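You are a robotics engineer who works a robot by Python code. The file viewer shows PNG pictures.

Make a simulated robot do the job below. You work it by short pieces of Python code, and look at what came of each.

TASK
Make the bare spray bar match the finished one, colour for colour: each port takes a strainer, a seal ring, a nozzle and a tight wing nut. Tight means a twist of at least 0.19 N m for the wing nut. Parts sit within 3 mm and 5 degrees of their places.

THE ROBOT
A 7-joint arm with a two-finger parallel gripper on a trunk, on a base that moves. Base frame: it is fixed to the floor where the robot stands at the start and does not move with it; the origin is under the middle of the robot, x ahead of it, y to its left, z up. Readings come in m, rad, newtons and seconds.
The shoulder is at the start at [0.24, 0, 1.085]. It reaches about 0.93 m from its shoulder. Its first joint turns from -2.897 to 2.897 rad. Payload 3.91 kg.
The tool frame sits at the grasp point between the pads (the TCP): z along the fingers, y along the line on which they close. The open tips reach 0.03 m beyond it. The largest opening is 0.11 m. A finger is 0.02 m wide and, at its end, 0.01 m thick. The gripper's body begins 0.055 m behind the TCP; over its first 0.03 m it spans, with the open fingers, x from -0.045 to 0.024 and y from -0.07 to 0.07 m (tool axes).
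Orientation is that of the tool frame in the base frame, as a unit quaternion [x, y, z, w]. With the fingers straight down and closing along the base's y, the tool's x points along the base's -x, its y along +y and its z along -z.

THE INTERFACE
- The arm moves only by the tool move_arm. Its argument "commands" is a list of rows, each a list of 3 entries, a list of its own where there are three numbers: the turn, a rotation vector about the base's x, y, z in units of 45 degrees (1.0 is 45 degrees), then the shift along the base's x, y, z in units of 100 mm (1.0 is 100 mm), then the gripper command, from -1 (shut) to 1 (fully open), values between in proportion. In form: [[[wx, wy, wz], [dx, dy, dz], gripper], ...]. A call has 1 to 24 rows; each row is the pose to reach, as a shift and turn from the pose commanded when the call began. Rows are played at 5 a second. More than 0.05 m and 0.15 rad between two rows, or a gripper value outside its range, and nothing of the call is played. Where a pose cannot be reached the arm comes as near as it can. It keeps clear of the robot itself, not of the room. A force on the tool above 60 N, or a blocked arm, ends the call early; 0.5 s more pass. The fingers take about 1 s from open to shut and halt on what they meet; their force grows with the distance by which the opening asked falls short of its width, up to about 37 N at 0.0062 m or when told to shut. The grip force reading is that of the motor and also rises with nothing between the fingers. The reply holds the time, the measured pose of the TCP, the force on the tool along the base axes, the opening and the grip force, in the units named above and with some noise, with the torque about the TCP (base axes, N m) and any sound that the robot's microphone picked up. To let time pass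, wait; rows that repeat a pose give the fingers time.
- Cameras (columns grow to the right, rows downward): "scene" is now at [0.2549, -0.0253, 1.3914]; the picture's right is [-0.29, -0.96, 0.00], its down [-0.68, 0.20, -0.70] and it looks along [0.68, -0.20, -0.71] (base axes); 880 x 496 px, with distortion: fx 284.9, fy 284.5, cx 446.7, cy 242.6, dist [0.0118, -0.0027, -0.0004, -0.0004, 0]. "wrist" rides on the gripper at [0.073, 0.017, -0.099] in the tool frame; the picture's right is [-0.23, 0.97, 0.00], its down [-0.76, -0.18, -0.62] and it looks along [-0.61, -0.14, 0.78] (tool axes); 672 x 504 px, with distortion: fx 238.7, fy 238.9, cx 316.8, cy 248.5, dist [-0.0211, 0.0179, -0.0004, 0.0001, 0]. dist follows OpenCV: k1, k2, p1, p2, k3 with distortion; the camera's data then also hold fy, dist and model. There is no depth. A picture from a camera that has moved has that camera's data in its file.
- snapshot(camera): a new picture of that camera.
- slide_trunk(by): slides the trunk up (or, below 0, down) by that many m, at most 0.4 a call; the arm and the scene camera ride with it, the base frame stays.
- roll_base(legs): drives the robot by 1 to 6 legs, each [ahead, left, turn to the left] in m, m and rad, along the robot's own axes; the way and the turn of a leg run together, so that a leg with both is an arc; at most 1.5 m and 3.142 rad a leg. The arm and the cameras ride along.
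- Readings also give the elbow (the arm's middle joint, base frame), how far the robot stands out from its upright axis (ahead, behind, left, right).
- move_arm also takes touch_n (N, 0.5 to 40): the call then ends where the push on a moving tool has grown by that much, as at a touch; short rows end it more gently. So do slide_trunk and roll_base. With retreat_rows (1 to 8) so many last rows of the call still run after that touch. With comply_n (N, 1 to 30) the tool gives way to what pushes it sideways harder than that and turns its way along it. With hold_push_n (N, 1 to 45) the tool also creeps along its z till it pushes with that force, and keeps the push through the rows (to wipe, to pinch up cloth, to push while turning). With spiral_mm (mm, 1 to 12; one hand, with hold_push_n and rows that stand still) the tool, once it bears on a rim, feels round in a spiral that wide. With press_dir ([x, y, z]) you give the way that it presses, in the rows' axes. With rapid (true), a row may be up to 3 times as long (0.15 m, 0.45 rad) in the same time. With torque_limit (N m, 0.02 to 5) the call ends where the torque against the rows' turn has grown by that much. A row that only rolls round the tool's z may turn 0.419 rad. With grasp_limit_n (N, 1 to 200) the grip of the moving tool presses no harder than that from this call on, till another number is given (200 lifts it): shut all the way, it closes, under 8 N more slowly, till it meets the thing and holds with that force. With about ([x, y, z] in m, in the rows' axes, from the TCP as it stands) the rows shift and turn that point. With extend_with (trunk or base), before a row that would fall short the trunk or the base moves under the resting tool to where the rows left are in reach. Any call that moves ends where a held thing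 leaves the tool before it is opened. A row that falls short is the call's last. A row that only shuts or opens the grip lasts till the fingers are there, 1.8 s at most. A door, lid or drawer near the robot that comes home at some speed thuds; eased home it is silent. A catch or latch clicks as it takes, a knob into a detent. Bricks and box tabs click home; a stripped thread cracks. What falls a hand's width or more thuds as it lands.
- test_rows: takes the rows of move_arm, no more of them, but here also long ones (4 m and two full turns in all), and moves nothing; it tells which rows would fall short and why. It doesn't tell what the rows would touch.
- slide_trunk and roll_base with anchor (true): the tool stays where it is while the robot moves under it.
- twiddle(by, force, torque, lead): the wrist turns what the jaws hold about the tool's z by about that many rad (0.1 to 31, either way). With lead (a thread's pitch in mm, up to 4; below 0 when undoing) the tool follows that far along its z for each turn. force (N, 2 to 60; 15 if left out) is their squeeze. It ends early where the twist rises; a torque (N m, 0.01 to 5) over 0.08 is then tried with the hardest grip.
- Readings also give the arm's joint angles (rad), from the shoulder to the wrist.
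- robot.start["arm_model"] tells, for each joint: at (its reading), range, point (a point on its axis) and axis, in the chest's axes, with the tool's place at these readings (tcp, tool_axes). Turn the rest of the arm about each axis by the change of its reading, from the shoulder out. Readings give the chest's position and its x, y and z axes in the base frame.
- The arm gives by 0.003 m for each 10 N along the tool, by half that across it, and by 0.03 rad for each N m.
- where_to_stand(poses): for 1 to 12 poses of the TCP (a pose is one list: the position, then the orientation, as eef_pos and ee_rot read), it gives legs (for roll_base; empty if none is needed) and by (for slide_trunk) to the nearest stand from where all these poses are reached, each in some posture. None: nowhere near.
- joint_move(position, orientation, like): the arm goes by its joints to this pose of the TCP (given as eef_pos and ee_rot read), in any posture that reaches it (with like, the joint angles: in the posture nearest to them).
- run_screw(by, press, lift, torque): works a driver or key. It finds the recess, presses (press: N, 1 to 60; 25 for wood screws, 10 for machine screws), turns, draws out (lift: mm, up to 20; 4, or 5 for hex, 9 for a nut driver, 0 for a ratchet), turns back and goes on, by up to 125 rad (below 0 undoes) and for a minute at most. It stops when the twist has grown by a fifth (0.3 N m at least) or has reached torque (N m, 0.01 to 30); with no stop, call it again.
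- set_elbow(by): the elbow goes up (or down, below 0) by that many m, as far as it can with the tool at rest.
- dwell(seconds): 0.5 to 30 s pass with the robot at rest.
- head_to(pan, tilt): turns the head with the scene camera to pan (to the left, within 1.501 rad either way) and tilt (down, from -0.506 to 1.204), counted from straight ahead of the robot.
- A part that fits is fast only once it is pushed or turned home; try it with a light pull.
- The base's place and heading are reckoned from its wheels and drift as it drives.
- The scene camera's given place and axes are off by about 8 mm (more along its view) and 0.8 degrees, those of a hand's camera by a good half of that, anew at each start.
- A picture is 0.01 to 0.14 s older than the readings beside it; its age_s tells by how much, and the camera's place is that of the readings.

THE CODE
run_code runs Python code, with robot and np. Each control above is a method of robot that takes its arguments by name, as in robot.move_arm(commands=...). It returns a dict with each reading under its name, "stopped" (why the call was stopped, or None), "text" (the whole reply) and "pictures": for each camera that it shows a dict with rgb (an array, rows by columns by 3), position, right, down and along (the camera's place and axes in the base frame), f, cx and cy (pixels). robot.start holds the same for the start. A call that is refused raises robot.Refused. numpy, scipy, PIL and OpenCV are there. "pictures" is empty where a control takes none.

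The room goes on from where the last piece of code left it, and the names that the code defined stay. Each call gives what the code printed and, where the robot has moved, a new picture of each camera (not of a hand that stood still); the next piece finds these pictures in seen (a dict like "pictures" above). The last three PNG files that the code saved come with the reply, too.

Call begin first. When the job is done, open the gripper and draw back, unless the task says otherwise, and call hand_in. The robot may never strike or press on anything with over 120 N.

Request:
begin()

```text
The code runs in /workdir/runs/start0.
time_s: 0.0
eef_pos: [0.5235, -0.1798, 1.2201]
ee_rot: [-0.001, 1.0, 0.0, 0.0]
contact_force: [-1.0, -0.2, -0.3]
torque: [0.0, -0.02, -0.03]
width: 0.1103
finger_force: 0.1
joint angles: [-0.532, 1.997, 0.881, 1.895, 0.883, 2.0, 1.468]
elbow: [0.5268, 0.1372, 1.2537]
trunk travel left (down, up): [-0.6, 0.082]
robot x, y, heading: [0.0008, -0.0035, -0.002]
stands out: [0.606, 0.34, 0.34, 0.34]
chest position: [0.1394, -0.0002, 1.0847]
chest axes: [[1.0, 0.0, 0.0], [0.0, 1.0, 0.0], [0.0, 0.0, 1.0]]
head pan, tilt: [-0.29, 0.789]
at 0 s; pictures: scene, wrist
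```

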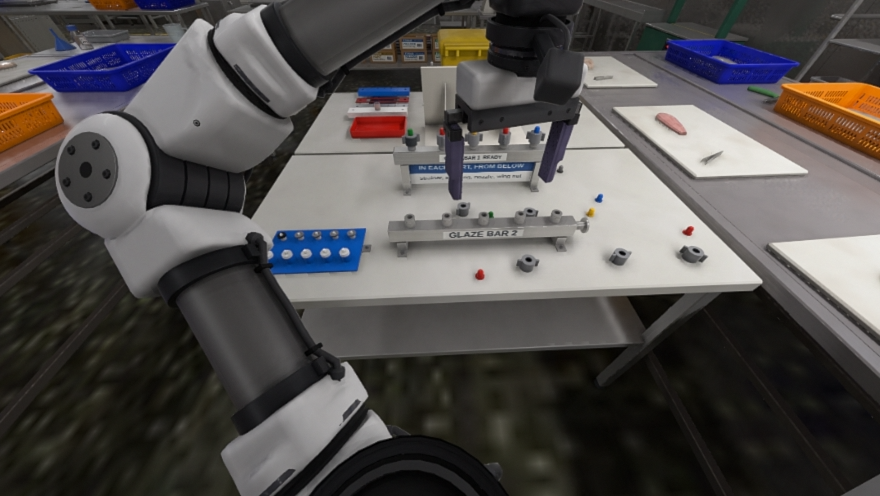

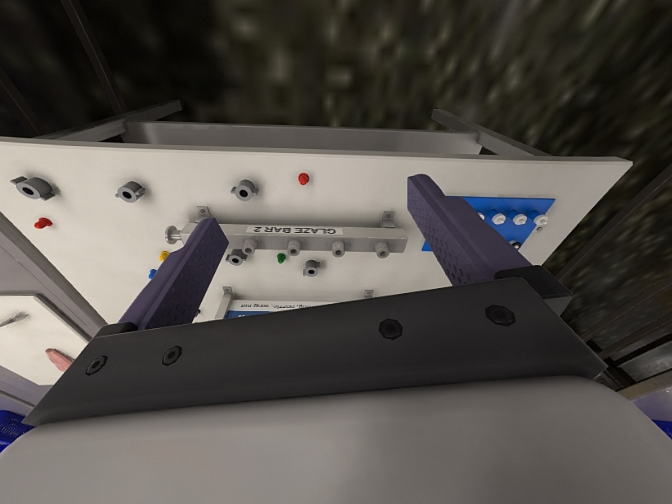

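```python
import cv2, os
from PIL import Image
s=robot.start
for k,v in s.items():
    if k not in('pictures',): print(k, v)
for k,p in s['pictures'].items():
    print(k,{a:(b if a!='rgb' else b.shape) for a,b in p.items()})
def crop(p,x0,y0,x1,y1,z,name):
    im=p['rgb'][y0:y1,x0:x1]
    im=cv2.resize(im,None,fx=z,fy=z,interpolation=cv2.INTER_CUBIC)
    Image.fromarray(im).save(name)
crop(s['pictures']['scene'],250,100,730,310,3,'a.png')
crop(s['pictures']['wrist'],0,140,580,330,2.5,'b.png')
```

```text
stopped None
text time_s: 0.0
eef_pos: [0.5235, -0.1798, 1.2201]
ee_rot: [-0.001, 1.0, 0.0, 0.0]
contact_force: [-1.0, -0.2, -0.3]
torque: [0.0, -0.02, -0.03]
width: 0.1103
finger_force: 0.1
joint angles: [-0.532, 1.997, 0.881, 1.895, 0.883, 2.0, 1.468]
elbow: [0.5268, 0.1372, 1.2537]
trunk travel left (down, up): [-0.6, 0.082]
robot x, y, heading: [0.0008, -0.0035, -0.002]
stands out: [0.606, 0.34, 0.34, 0.34]
chest position: [0.1394, -0.0002, 1.0847]
chest axes: [[1.0, 0.0, 0.0], [0.0, 1.0, 0.0], [0.0, 0.0, 1.0]]
head pan, tilt: [-0.29, 0.789]
time_s 0.0
eef_pos [0.5235, -0.1798, 1.2201]
ee_rot [-0.001, 1.0, 0.0, 0.0]
contact_force [-1.0, -0.2, -0.3]
torque [0.0, -0.02, -0.03]
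width 0.1103
finger_force 0.1
joint angles [-0.532, 1.997, 0.881, 1.895, 0.883, 2.0, 1.468]
elbow [0.5268, 0.1372, 1.2537]
trunk travel left (down, up) [-0.6, 0.082]
robot x, y, heading [0.0008, -0.0035, -0.002]
stands out [0.606, 0.34, 0.34, 0.34]
chest position [0.1394, -0.0002, 1.0847]
chest axes [[1.0, 0.0, 0.0], [0.0, 1.0, 0.0], [0.0, 0.0, 1.0]]
head pan, tilt [-0.29, 0.789]
arm_model {'at': [-0.53198, 1.99718, 0.88139, 1.89508, 0.88349, 2.00067, 1.46782], 'range': [[-2.86234, 2.86234], [-1.15192, 2.16421], [-2.56563, 2.56563], [0.03491, 2.56563], [-2.86234, 2.86234], [-2.00713, 2.00713], [-3.00197, 3.00197]], 'point': [[0.1, 0.0, 0.1], [0.1, 0.0, 0.0], [0.1847, 0.0499, 0.0447], [0.3883, 0.1381, 0.1693], [0.4056, 0.0404, 0.2377], [0.3826, -0.1809, 0.3398], [0.3826, -0.1809, 0.2698]], 'axis': [[0.0, 0.0, -1.0], [0.5073, -0.8618, 0.0], [0.7846, 0.4619, 0.4136], [0.5977, -0.3862, -0.7026], [-0.0938, -0.904, 0.4172], [0.9947, -0.1033, -0.0001], [-0.0002, -0.0004, -1.0]], 'slides': [False, False, False, False, False, False, False], 'tcp': [0.3826, -0.1809, 0.1348], 'tool_axes': [[-1.0, 0.0005, 0.0002], [0.0005, 1.0, -0.0004], [-0.0002, -0.0004, -1.0]]}
scene {'position': array([ 0.2549, -0.0253,  1.3914]), 'right': array([-0.2859, -0.9583,  0.    ]), 'down': array([-0.6797,  0.2028, -0.7049]), 'along': array([ 0.6755, -0.2015, -0.7093]), 'f': 284.9, 'cx': 446.7, 'cy': 242.6, 'fy': 284.5, 'dist': array([ 0.0118, -0.0027, -0.0004, -0.0004,  0.    ]), 'model': 'radial', 'age_s': 0.027, 'rgb': (496, 880, 3)}
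wrist {'position': array([ 0.45  , -0.1642,  1.3175]), 'right': array([0.2267, 0.9739, 0.    ]), 'down': array([ 0.7619, -0.1773,  0.6229]), 'along': array([ 0.6067, -0.1412, -0.7823]), 'f': 238.7, 'cx': 316.8, 'cy': 248.5, 'fy': 238.9, 'dist': array([-0.0211,  0.0179, -0.0004,  0.0001,  0.    ]), 'model': 'radial', 'age_s': 0.038, 'rgb': (504, 672, 3)}
at 0 s; pictures: a.png, b.png
```

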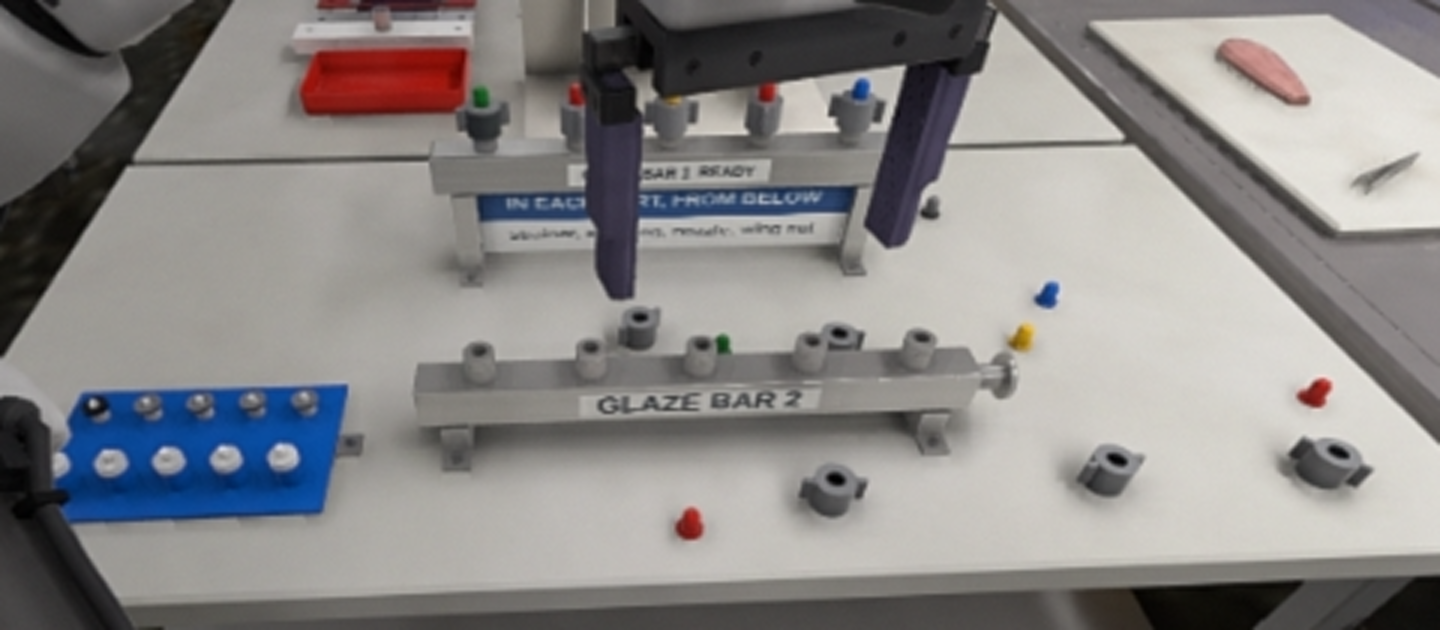

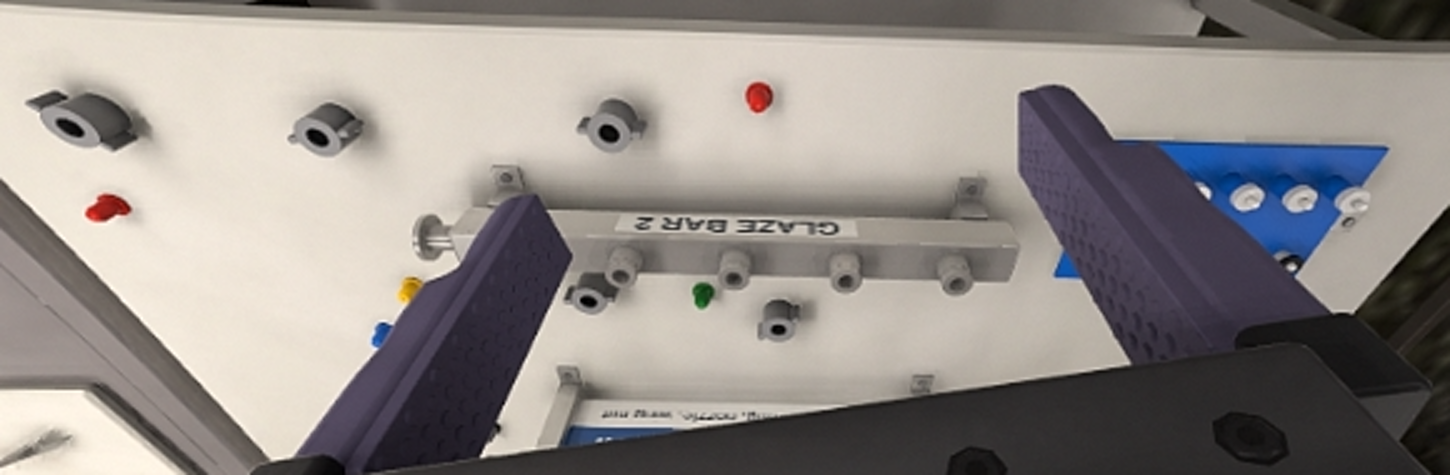

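```python
from scipy.spatial.transform import Rotation as Rot
def Kof(p): return np.array([[p['f'],0,p['cx']],[0,p['fy'],p['cy']],[0,0,1.]])
def Rof(p):
    M=np.array([p['right'],p['down'],p['along']]).T
    u,_,vt=np.linalg.svd(M); return u@vt
def ray(p,u,v):
    n=cv2.undistortPoints(np.array([[[u,v]]],float),Kof(p),np.array(p['dist'],float))[0,0]
    d=Rof(p)@np.array([n[0],n[1],1.]); return np.array(p['position'],float),d/np.linalg.norm(d)
def onz(p,u,v,z):
    o,d=ray(p,u,v); return o+d*(z-o[2])/d[2]
def proj(p,X):
    X=np.atleast_2d(np.array(X,float)); Xc=(X-p['position'])@Rof(p)
    return cv2.projectPoints(Xc,np.zeros(3),np.zeros(3),Kof(p),np.array(p['dist'],float))[0][:,0]
def tri(obs):
    A=np.zeros((3,3));b=np.zeros(3);R=[ray(*o) for o in obs]
    for o,d in R:
        M=np.eye(3)-np.outer(d,d);A+=M;b+=M@o
    X=np.linalg.solve(A,b)
    return X,[float(np.linalg.norm(np.cross(X-o,d))) for o,d in R]
np.set_printoptions(precision=4,suppress=True,linewidth=160)
S=s['pictures']['scene'];W=s['pictures']['wrist']
def sa(x,y): return (S,250+x/3,100+y/3)
def wb(x,y): return (W,x/2.5,140+y/2.5)
for n,a,b in [('p1',(479,349),(958,283)),('p2',(591,345),(846,281)),('p3',(701,342),(734,277)),('p4',(812,339),(622,274)),('nutA',(835,479),(608,133)),('nutB',(1118,461),(316,132)),('nutC',(1337,455),(71,127)),('foot',(456,457),(970,187)),('foot2',(934,440),(506,177)),('red',(690,525),(759,97)),('ring',(111,462),(1300,198))]:
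    print(n,tri([sa(*a),wb(*b)]))
```

```text
p1 (array([ 0.7999, -0.0966,  0.9318]), [0.006273333961956016, 0.006273333961956223])
p2 (array([ 0.772 , -0.1868,  0.9372]), [0.007472566326767898, 0.007472566326767842])
p3 (array([ 0.7343, -0.2694,  0.9525]), [0.008566293943254562, 0.008566293943254515])
p4 (array([ 0.6944, -0.3428,  0.9727]), [0.007700661383366152, 0.007700661383365992])
nutA (array([ 0.6167, -0.3389,  0.8961]), [0.00808709633402959, 0.008087096334029674])
nutB (array([ 0.5537, -0.5266,  0.9277]), [0.005744321440994447, 0.005744321440994206])
nutC (array([ 0.5137, -0.6848,  0.928 ]), [0.0053117426821497815, 0.005311742682149429])
foot (array([ 0.7641, -0.0633,  0.8466]), [0.00826054150710929, 0.008260541507109396])
foot2 (array([ 0.6294, -0.431 ,  0.9016]), [0.007195379926511054, 0.0071953799265111725])
red (array([ 0.6304, -0.2263,  0.8603]), [0.007138174810492586, 0.007138174810492583])
ring (array([0.8267, 0.2159, 0.8649]), [0.003633499285792906, 0.0036334992857929333])
at 0 s; pictures: none, as the robot has not moved
```

```python
import pickle
G=[1.0]; last=[s]; views=[]
def cur():
    r=last[0]; return np.array(r['eef_pos'],float),Rot.from_quat(r['ee_rot'])
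R0=Rot.from_quat([0,1,0,0])
def Rz(a): return Rot.from_rotvec([0,0,a])
def down(yaw): return Rz(yaw)*R0
def yawof(R):
    y=R.apply([0,1,0]); return np.arctan2(-y[0],y[1])
def info(r):
    print('t=%.1f'%r['time_s'],'pos',np.array(r['eef_pos']),'yaw %.3f'%yawof(Rot.from_quat(r['ee_rot'])),'F',r['contact_force'],'T',r['torque'],'w',r['width'],'ff',r['finger_force'],'stop',r['stopped'])
def call(rows,**k):
    r=robot.move_arm(commands=rows,**k); last[0]=r; return r
def mkrows(dp,rv,g,step=0.04,rstep=0.13,nmin=1):
    n=max(nmin,int(np.ceil(np.linalg.norm(dp)/step)),int(np.ceil(np.linalg.norm(rv)/rstep)))
    return [[list(map(float,rv*(i/n)/(np.pi/4))),list(map(float,dp*(i/n)*10)),float(g)] for i in range(1,n+1)]
def goto(p=None,R=None,g=None,step=0.04,rstep=0.13,hold=0,v=True,**k):
    if g is not None: G[0]=g
    for it in range(6):
        p0,Rc=cur()
        dp=np.zeros(3) if p is None else np.array(p,float)-p0
        rv=np.zeros(3) if R is None else (R*Rc.inv()).as_rotvec()
        rows=mkrows(dp,rv,G[0],step,rstep)
        if len(rows)+hold>24:
            r=call(rows[:24-hold],**k)
            if r['stopped']: break
        else:
            r=call(rows+[rows[-1]]*hold,**k); break
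    if v: info(r)
    return r
def snap(cam='wrist',keep=True):
    r=robot.snapshot(camera=cam); p=dict(r['pictures'][cam])
    if 'eef_pos' in r: p['tcp']=np.array(r['eef_pos']);p['q']=np.array(r['ee_rot'])
    if keep: views.append(p)
    return p
def save(p,name,z=1): 
    Image.fromarray(cv2.resize(p['rgb'],None,fx=z,fy=z,interpolation=cv2.INTER_CUBIC)).save(name)
r=goto([0.62,-0.28,1.15],down(-0.3))
print(r['text'])
rr=robot.snapshot(camera='wrist'); print(rr.keys(), rr['text'])
```

```text
t=1.3 pos [ 0.6171 -0.2814  1.1491] yaw -0.303 F [0.0, 0.5, 0.4] T [0.03, 0.02, 0.0] w 0.1103 ff 0.0 stop None
time_s: 1.3
eef_pos: [0.6171, -0.2814, 1.1491]
ee_rot: [0.151, 0.989, -0.001, 0.0]
contact_force: [0.0, 0.5, 0.4]
torque: [0.03, 0.02, 0.0]
width: 0.1103
finger_force: 0.0
joint angles: [-0.253, 1.927, 1.185, 1.639, 1.164, 1.902, 1.92]
elbow: [0.5693, 0.0537, 1.2224]
joints allow a turn about the tool's z of: [1.047, -5.061]
trunk travel left (down, up): [-0.6, 0.082]
robot x, y, heading: [0.0008, -0.0035, -0.002]
stands out: [0.669, 0.34, 0.34, 0.352]
chest position: [0.1392, -0.0001, 1.0845]
chest axes: [[1.0, 0.0001, 0.0002], [-0.0001, 1.0, -0.0002], [-0.0002, 0.0002, 1.0]]
head pan, tilt: [-0.29, 0.789]
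dict_keys(['stopped', 'text', 'taken', 'pictures']) taken
at 1 s; pictures: scene, wrist
```

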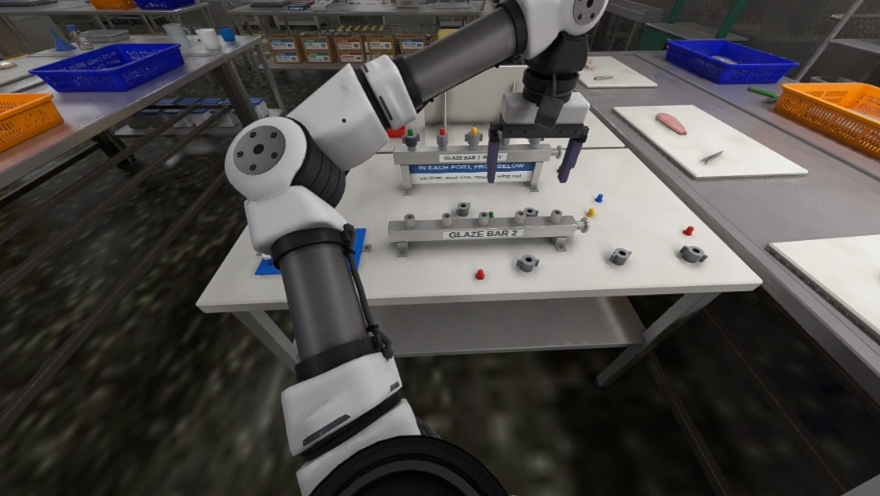

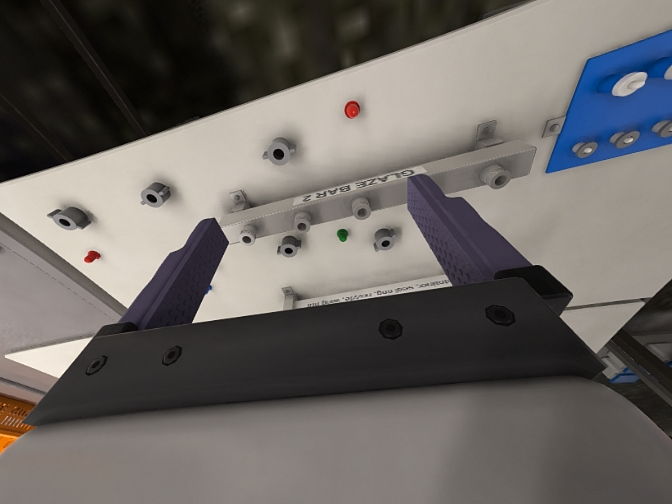

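```python
P=[];Q=[];C=[]
for i in range(8):
    r=robot.dwell(seconds=0.5); P.append(r['eef_pos']);Q.append(r['ee_rot'])
    p=snap(keep=False);C.append(np.r_[p['position'],p['along'],p['right']])
print(np.array(P),np.array(Q),np.array(C),sep='\n')
print(r['text'])
```

```text
[[ 0.6187 -0.2817  1.1489]
 [ 0.6187 -0.2816  1.1489]
 [ 0.6187 -0.2816  1.1489]
 [ 0.6187 -0.2816  1.1489]
 [ 0.6187 -0.2816  1.1489]
 [ 0.6187 -0.2816  1.149 ]
 [ 0.6187 -0.2816  1.149 ]
 [ 0.6187 -0.2816  1.1489]]
[[ 0.151  0.988  0.     0.   ]
 [ 0.151  0.989 -0.001  0.   ]
 [ 0.151  0.989 -0.001  0.   ]
 [ 0.151  0.989 -0.001  0.   ]
 [ 0.151  0.989 -0.001  0.   ]
 [ 0.151  0.989 -0.001  0.   ]
 [ 0.151  0.989 -0.001  0.   ]
 [ 0.151  0.989 -0.001  0.   ]]
[[ 0.5541 -0.2442  1.2461  0.5351 -0.317  -0.783   0.5073  0.8617 -0.0022]
 [ 0.5542 -0.2441  1.2461  0.5353 -0.3171 -0.7829  0.5071  0.8619 -0.0024]
 [ 0.5542 -0.2441  1.2461  0.5353 -0.3171 -0.7829  0.507   0.8619 -0.0024]
 [ 0.5542 -0.2441  1.2461  0.5353 -0.3171 -0.7829  0.5071  0.8619 -0.0024]
 [ 0.5542 -0.2441  1.2461  0.5353 -0.317  -0.7829  0.5071  0.8619 -0.0024]
 [ 0.5542 -0.2441  1.2461  0.5353 -0.3171 -0.7829  0.5071  0.8619 -0.0024]
 [ 0.5542 -0.2441  1.2461  0.5353 -0.3171 -0.7829  0.5071  0.8619 -0.0024]
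 [ 0.5541 -0.2441  1.2461  0.5353 -0.3171 -0.7829  0.5071  0.8619 -0.0024]]
time_s: 5.4
eef_pos: [0.6187, -0.2816, 1.1489]
ee_rot: [0.151, 0.989, -0.001, 0.0]
contact_force: [0.9, -0.5, 0.7]
mean force: [0.04, 0.01, 0.2]
torque: [0.0, -0.05, 0.0]
width: 0.1103
finger_force: 0.1
joint angles: [-0.253, 1.927, 1.185, 1.637, 1.164, 1.902, 1.922]
elbow: [0.5693, 0.0537, 1.2224]
trunk travel left (down, up): [-0.6, 0.082]
robot x, y, heading: [0.0008, -0.0035, -0.002]
stands out: [0.669, 0.34, 0.34, 0.352]
chest position: [0.1394, -0.0002, 1.0844]
chest axes: [[1.0, 0.0, 0.0], [0.0, 1.0, 0.0], [0.0, 0.0, 1.0]]
head pan, tilt: [-0.29, 0.789]
at 5 s; pictures: scene, wrist
```

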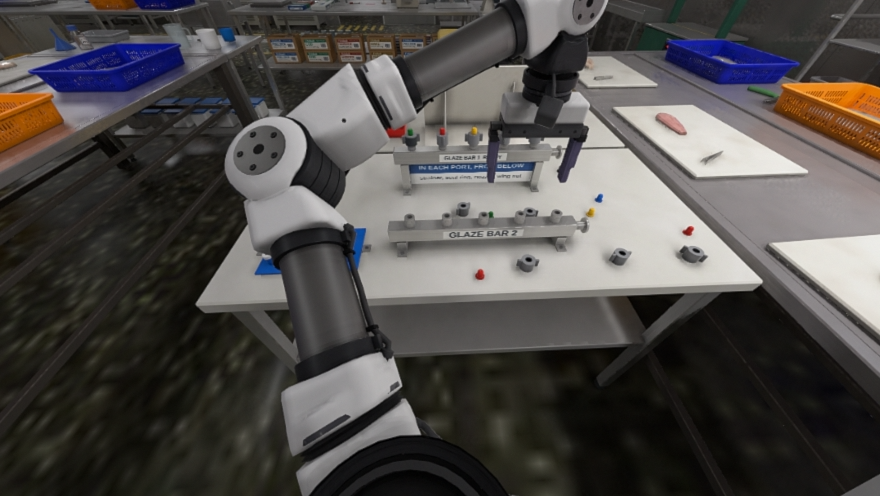

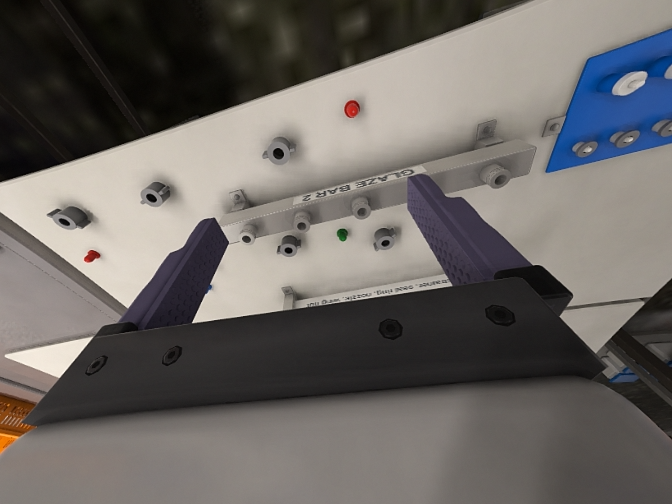

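```python
def settle(t=0.5):
    r=robot.dwell(seconds=t); last[0]=r; return r
def look(p=None,R=None,**k):
    if p is not None or R is not None: goto(p,R,v=False,**k)
    r=settle(); v=snap(); v['tcp']=np.array(r['eef_pos']); v['q']=np.array(r['ee_rot']); v['w']=r['width']; v['j']=r['joint angles']
    print('view',len(views)-1,end=' '); info(r); return v
v0=look()
v1=look([0.74,-0.28,1.13],down(-0.3)); save(v1,'a.png',2)
v2=look([0.82,0.10,1.08],down(-0.3)); save(v2,'b.png',2)
```

```text
view 0 t=5.9 pos [ 0.6187 -0.2817  1.1489] yaw -0.303 F [0.4, -0.1, 0.2] T [0.01, 0.02, 0.02] w 0.1103 ff 0.0 stop None
view 1 t=7.6 pos [ 0.7397 -0.2794  1.1296] yaw -0.301 F [0.6, 0.0, -1.1] T [0.02, -0.01, -0.01] w 0.1103 ff 0.1 stop None
view 2 t=10.4 pos [0.8225 0.1011 1.0821] yaw -0.303 F [-0.6, -0.4, -0.3] T [0.07, -0.01, 0.03] w 0.1103 ff 0.1 stop None
at 10 s; pictures: scene, wrist, a.png, b.png
```

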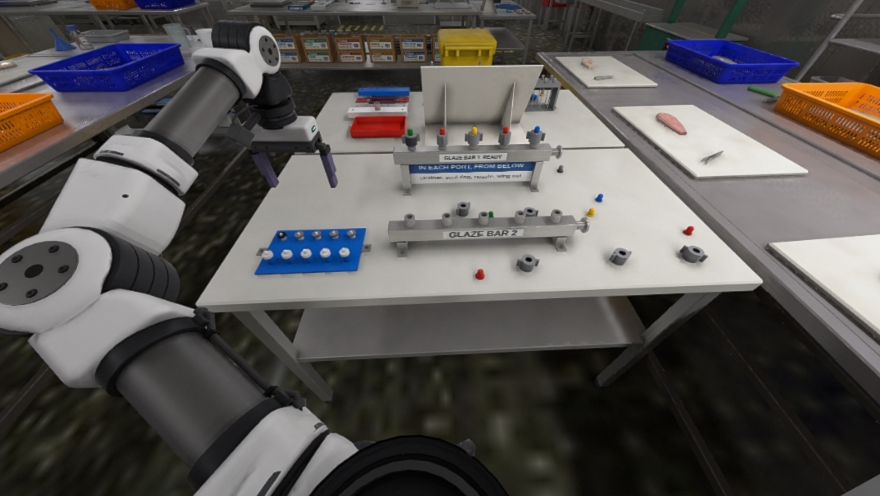

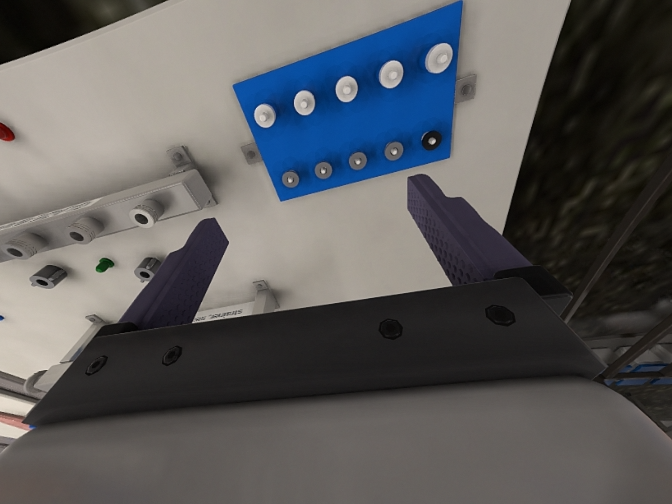

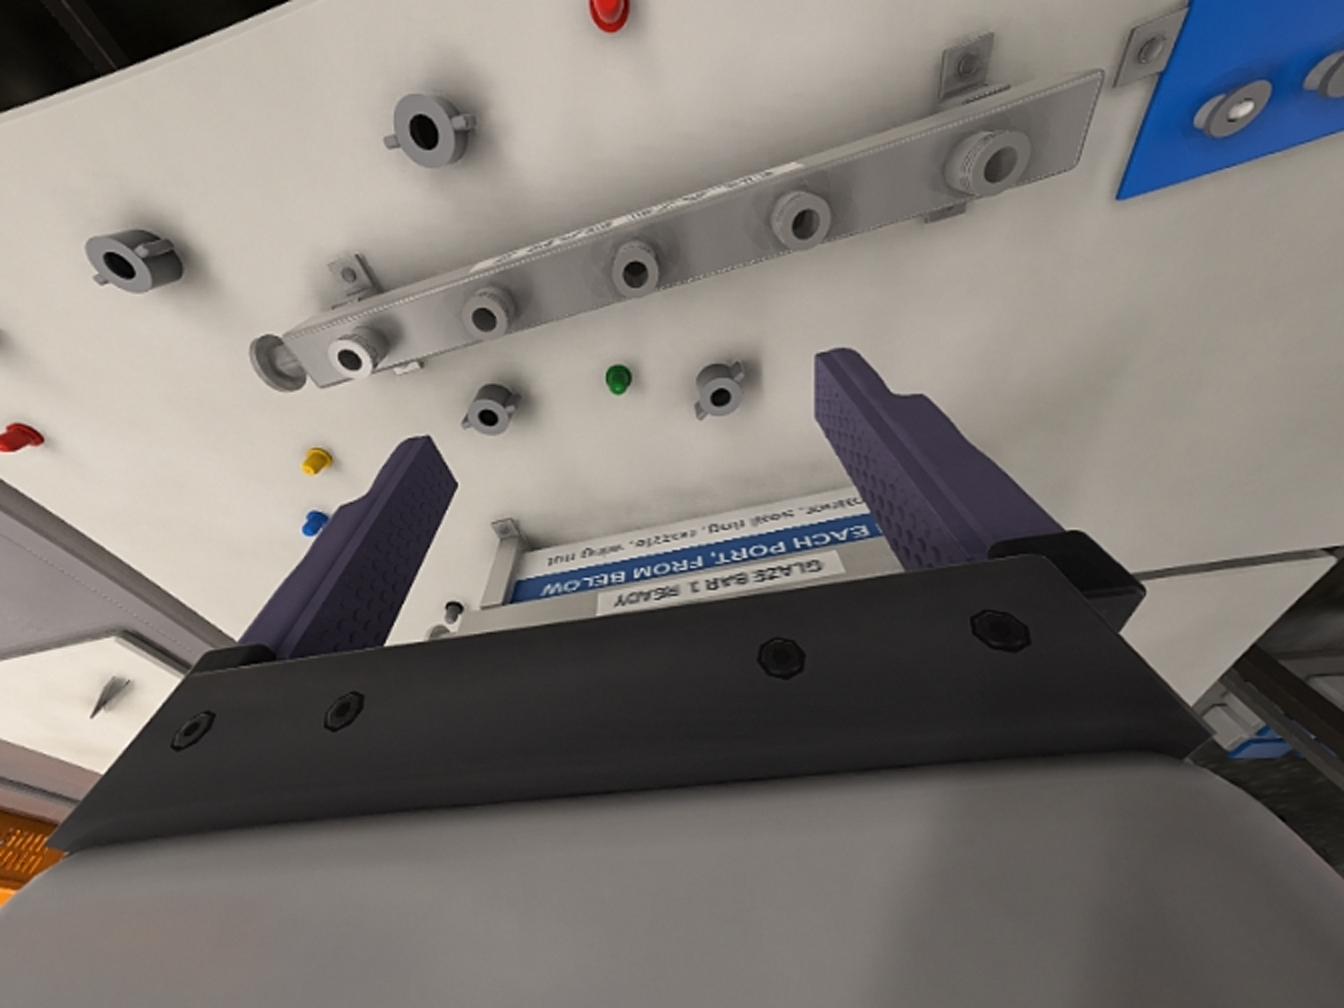

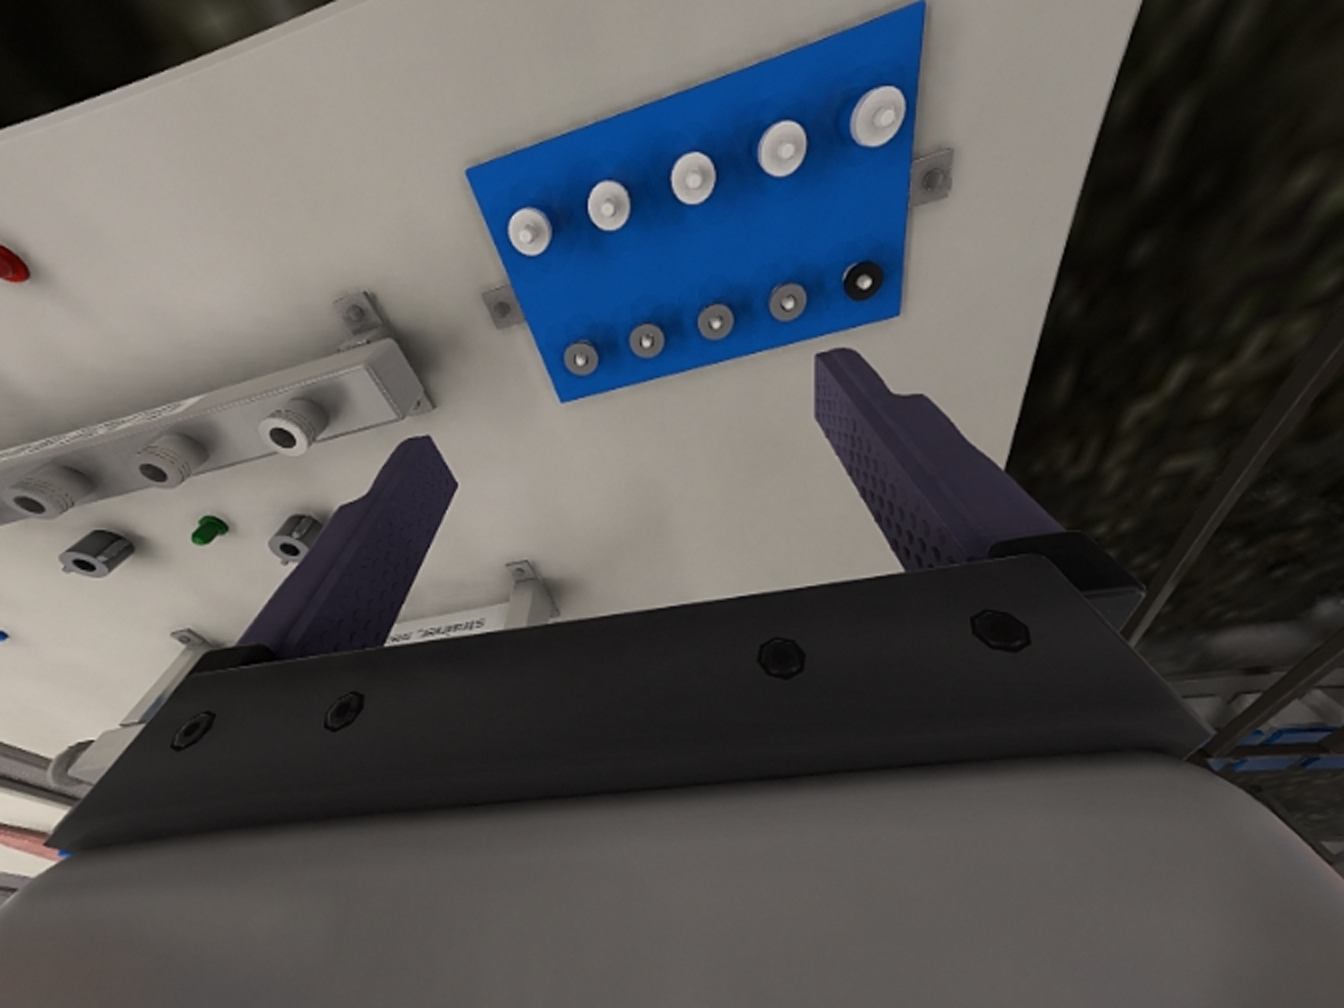

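```python
def h(v,x,y,z=2): return (v,(x+0.5)/z-0.5,(y+0.5)/z-0.5)
for n,obs in [('p1',[(v0,500,180),h(v1,1001,164),h(v2,283,437)]),('p2',[h(v1,803,222),h(v2,152,469)]),('p3',[(v0,361,211),h(v1,634,273),h(v2,30,502)]),('p4',[(v0,301,226),h(v1,484,317)]),('p5',[(v0,247,237),h(v1,349,359)]),
  ('foot',[(v0,486,130),h(v1,967,65),h(v2,355,312)]),('ring1',[(v0,587,149),h(v1,1243,110),h(v2,580,359)]),('nutA',[(v0,278,154),h(v1,424,132)]),('nutD',[(v0,386,245),h(v1,720,398),h(v2,290,550)]),('str1',[(v0,637,82),h(v2,527,235)])]:
    print(n,tri(obs))
crop(seen['scene'],380,110,620,240,6,'a.png')
crop(seen['scene'],240,210,400,290,8,'b.png')
crop(v2,230,20,470,210,5,'c.png')
```

```text
p1 (array([ 0.7792, -0.1011,  0.9497]), [0.0008607851252488257, 0.000978592682773282, 0.0007759222070250928])
p2 (array([ 0.7546, -0.1883,  0.9481]), [0.0011006303272673222, 0.001100630327267222])
p3 (array([ 0.7319, -0.2761,  0.9472]), [0.0004507184658014477, 0.0011283559721263756, 0.0008128849767304561])
p4 (array([ 0.7094, -0.3631,  0.9475]), [0.0005372516851802302, 0.0005372516851804399])
p5 (array([ 0.6862, -0.4505,  0.945 ]), [0.00190445038296827, 0.0019044503829683886])
foot (array([ 0.752 , -0.0685,  0.8596]), [0.0010197111067652123, 0.0012951308739337802, 0.0010086589748694618])
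ring1 (array([0.8483, 0.0458, 0.8772]), [0.0016258964166956467, 0.0022230603022101074, 0.0007058736500733691])
nutA (array([ 0.6196, -0.3505,  0.8809]), [0.000292488654067523, 0.0002924886540673575])
nutD (array([ 0.8611, -0.2718,  0.8816]), [0.0017639500902753699, 0.00029586562487723397, 0.0016213243762463647])
str1 (array([0.7705, 0.0662, 0.8946]), [0.0009917680899860532, 0.0009917680899859407])
at 10 s; pictures: a.png, b.png, c.png
```

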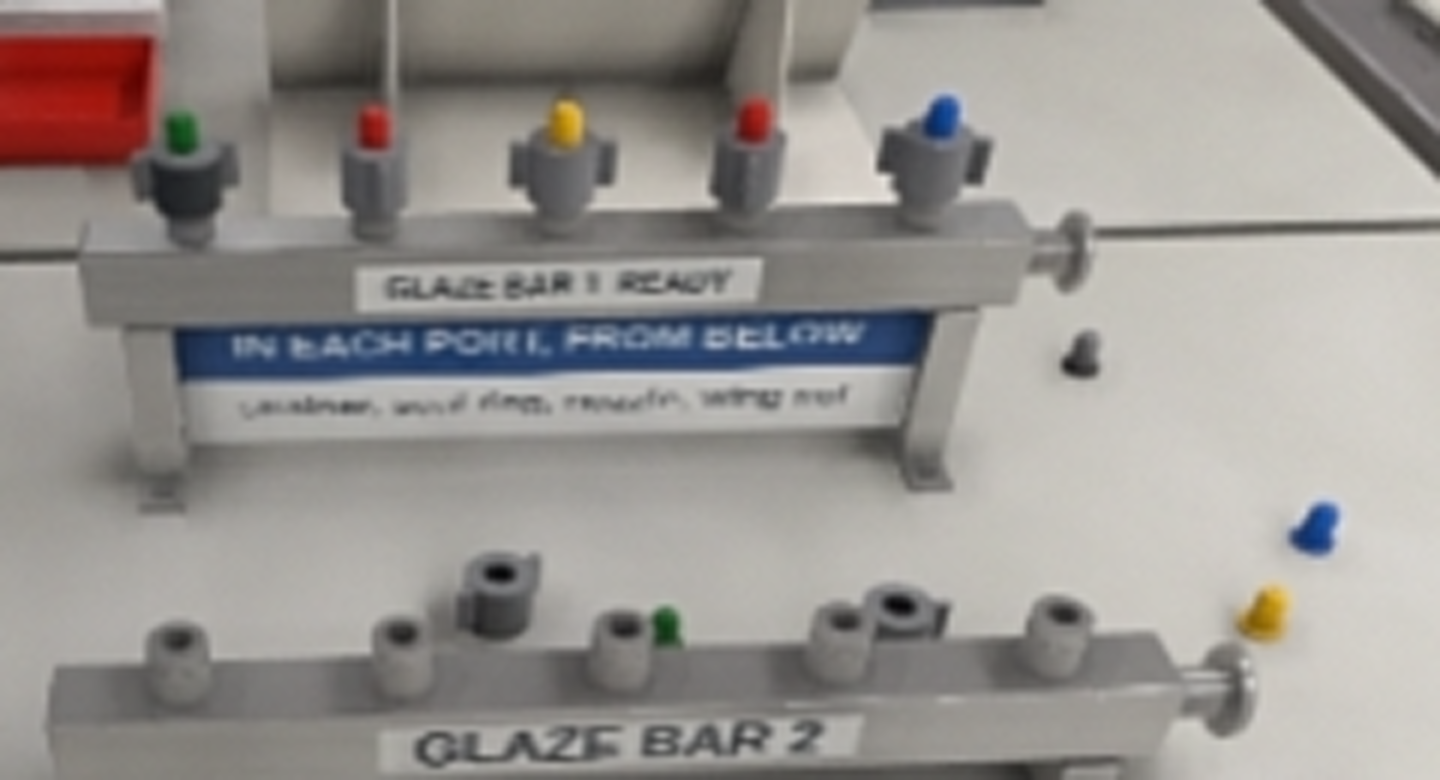

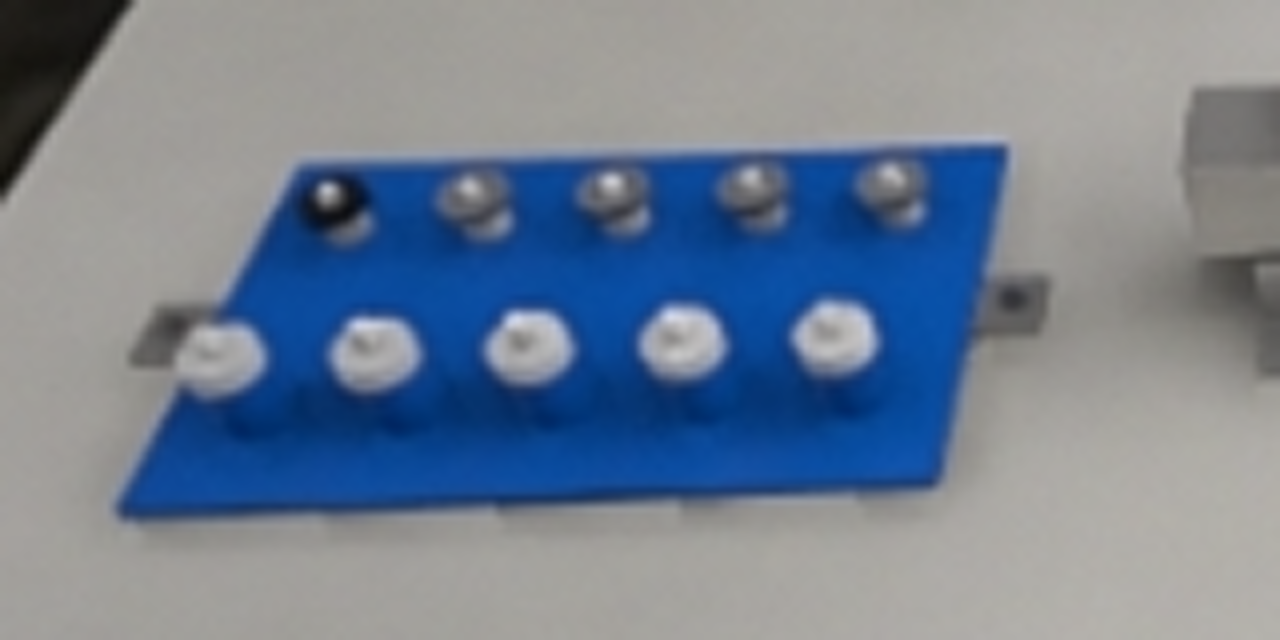

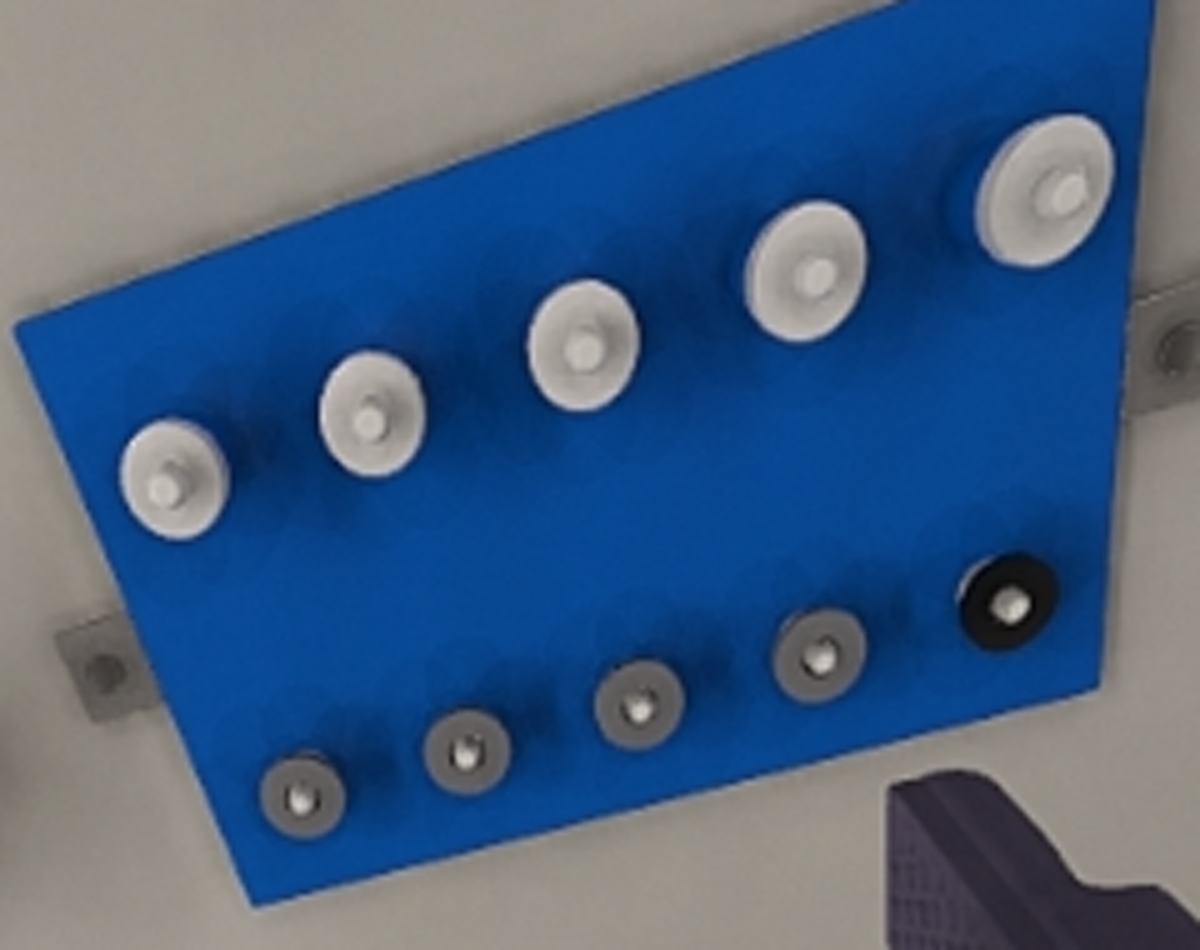

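```python
YAW=-0.26
v3=look([0.76,0.14,0.97],down(YAW)); save(v3,'a.png',2)
v4=look([0.70,0.155,0.95],down(YAW)); save(v4,'b.png',2)
v5=look([0.85,0.12,0.96],down(YAW)); save(v5,'c.png',2)
```

```text
view 3 t=12.2 pos [0.7586 0.1391 0.9686] yaw -0.263 F [0.3, -0.6, 0.2] T [0.0, 0.01, 0.0] w 0.1103 ff 0.0 stop None
view 4 t=13.5 pos [0.6987 0.1539 0.9509] yaw -0.253 F [0.1, 0.5, -0.2] T [0.02, 0.01, 0.03] w 0.1103 ff 0.1 stop None
view 5 t=15.2 pos [0.8499 0.12   0.9594] yaw -0.259 F [0.5, -0.1, -0.1] T [-0.02, 0.0, 0.06] w 0.1103 ff 0.1 stop None
at 15 s; pictures: scene, wrist, a.png, b.png, c.png
```

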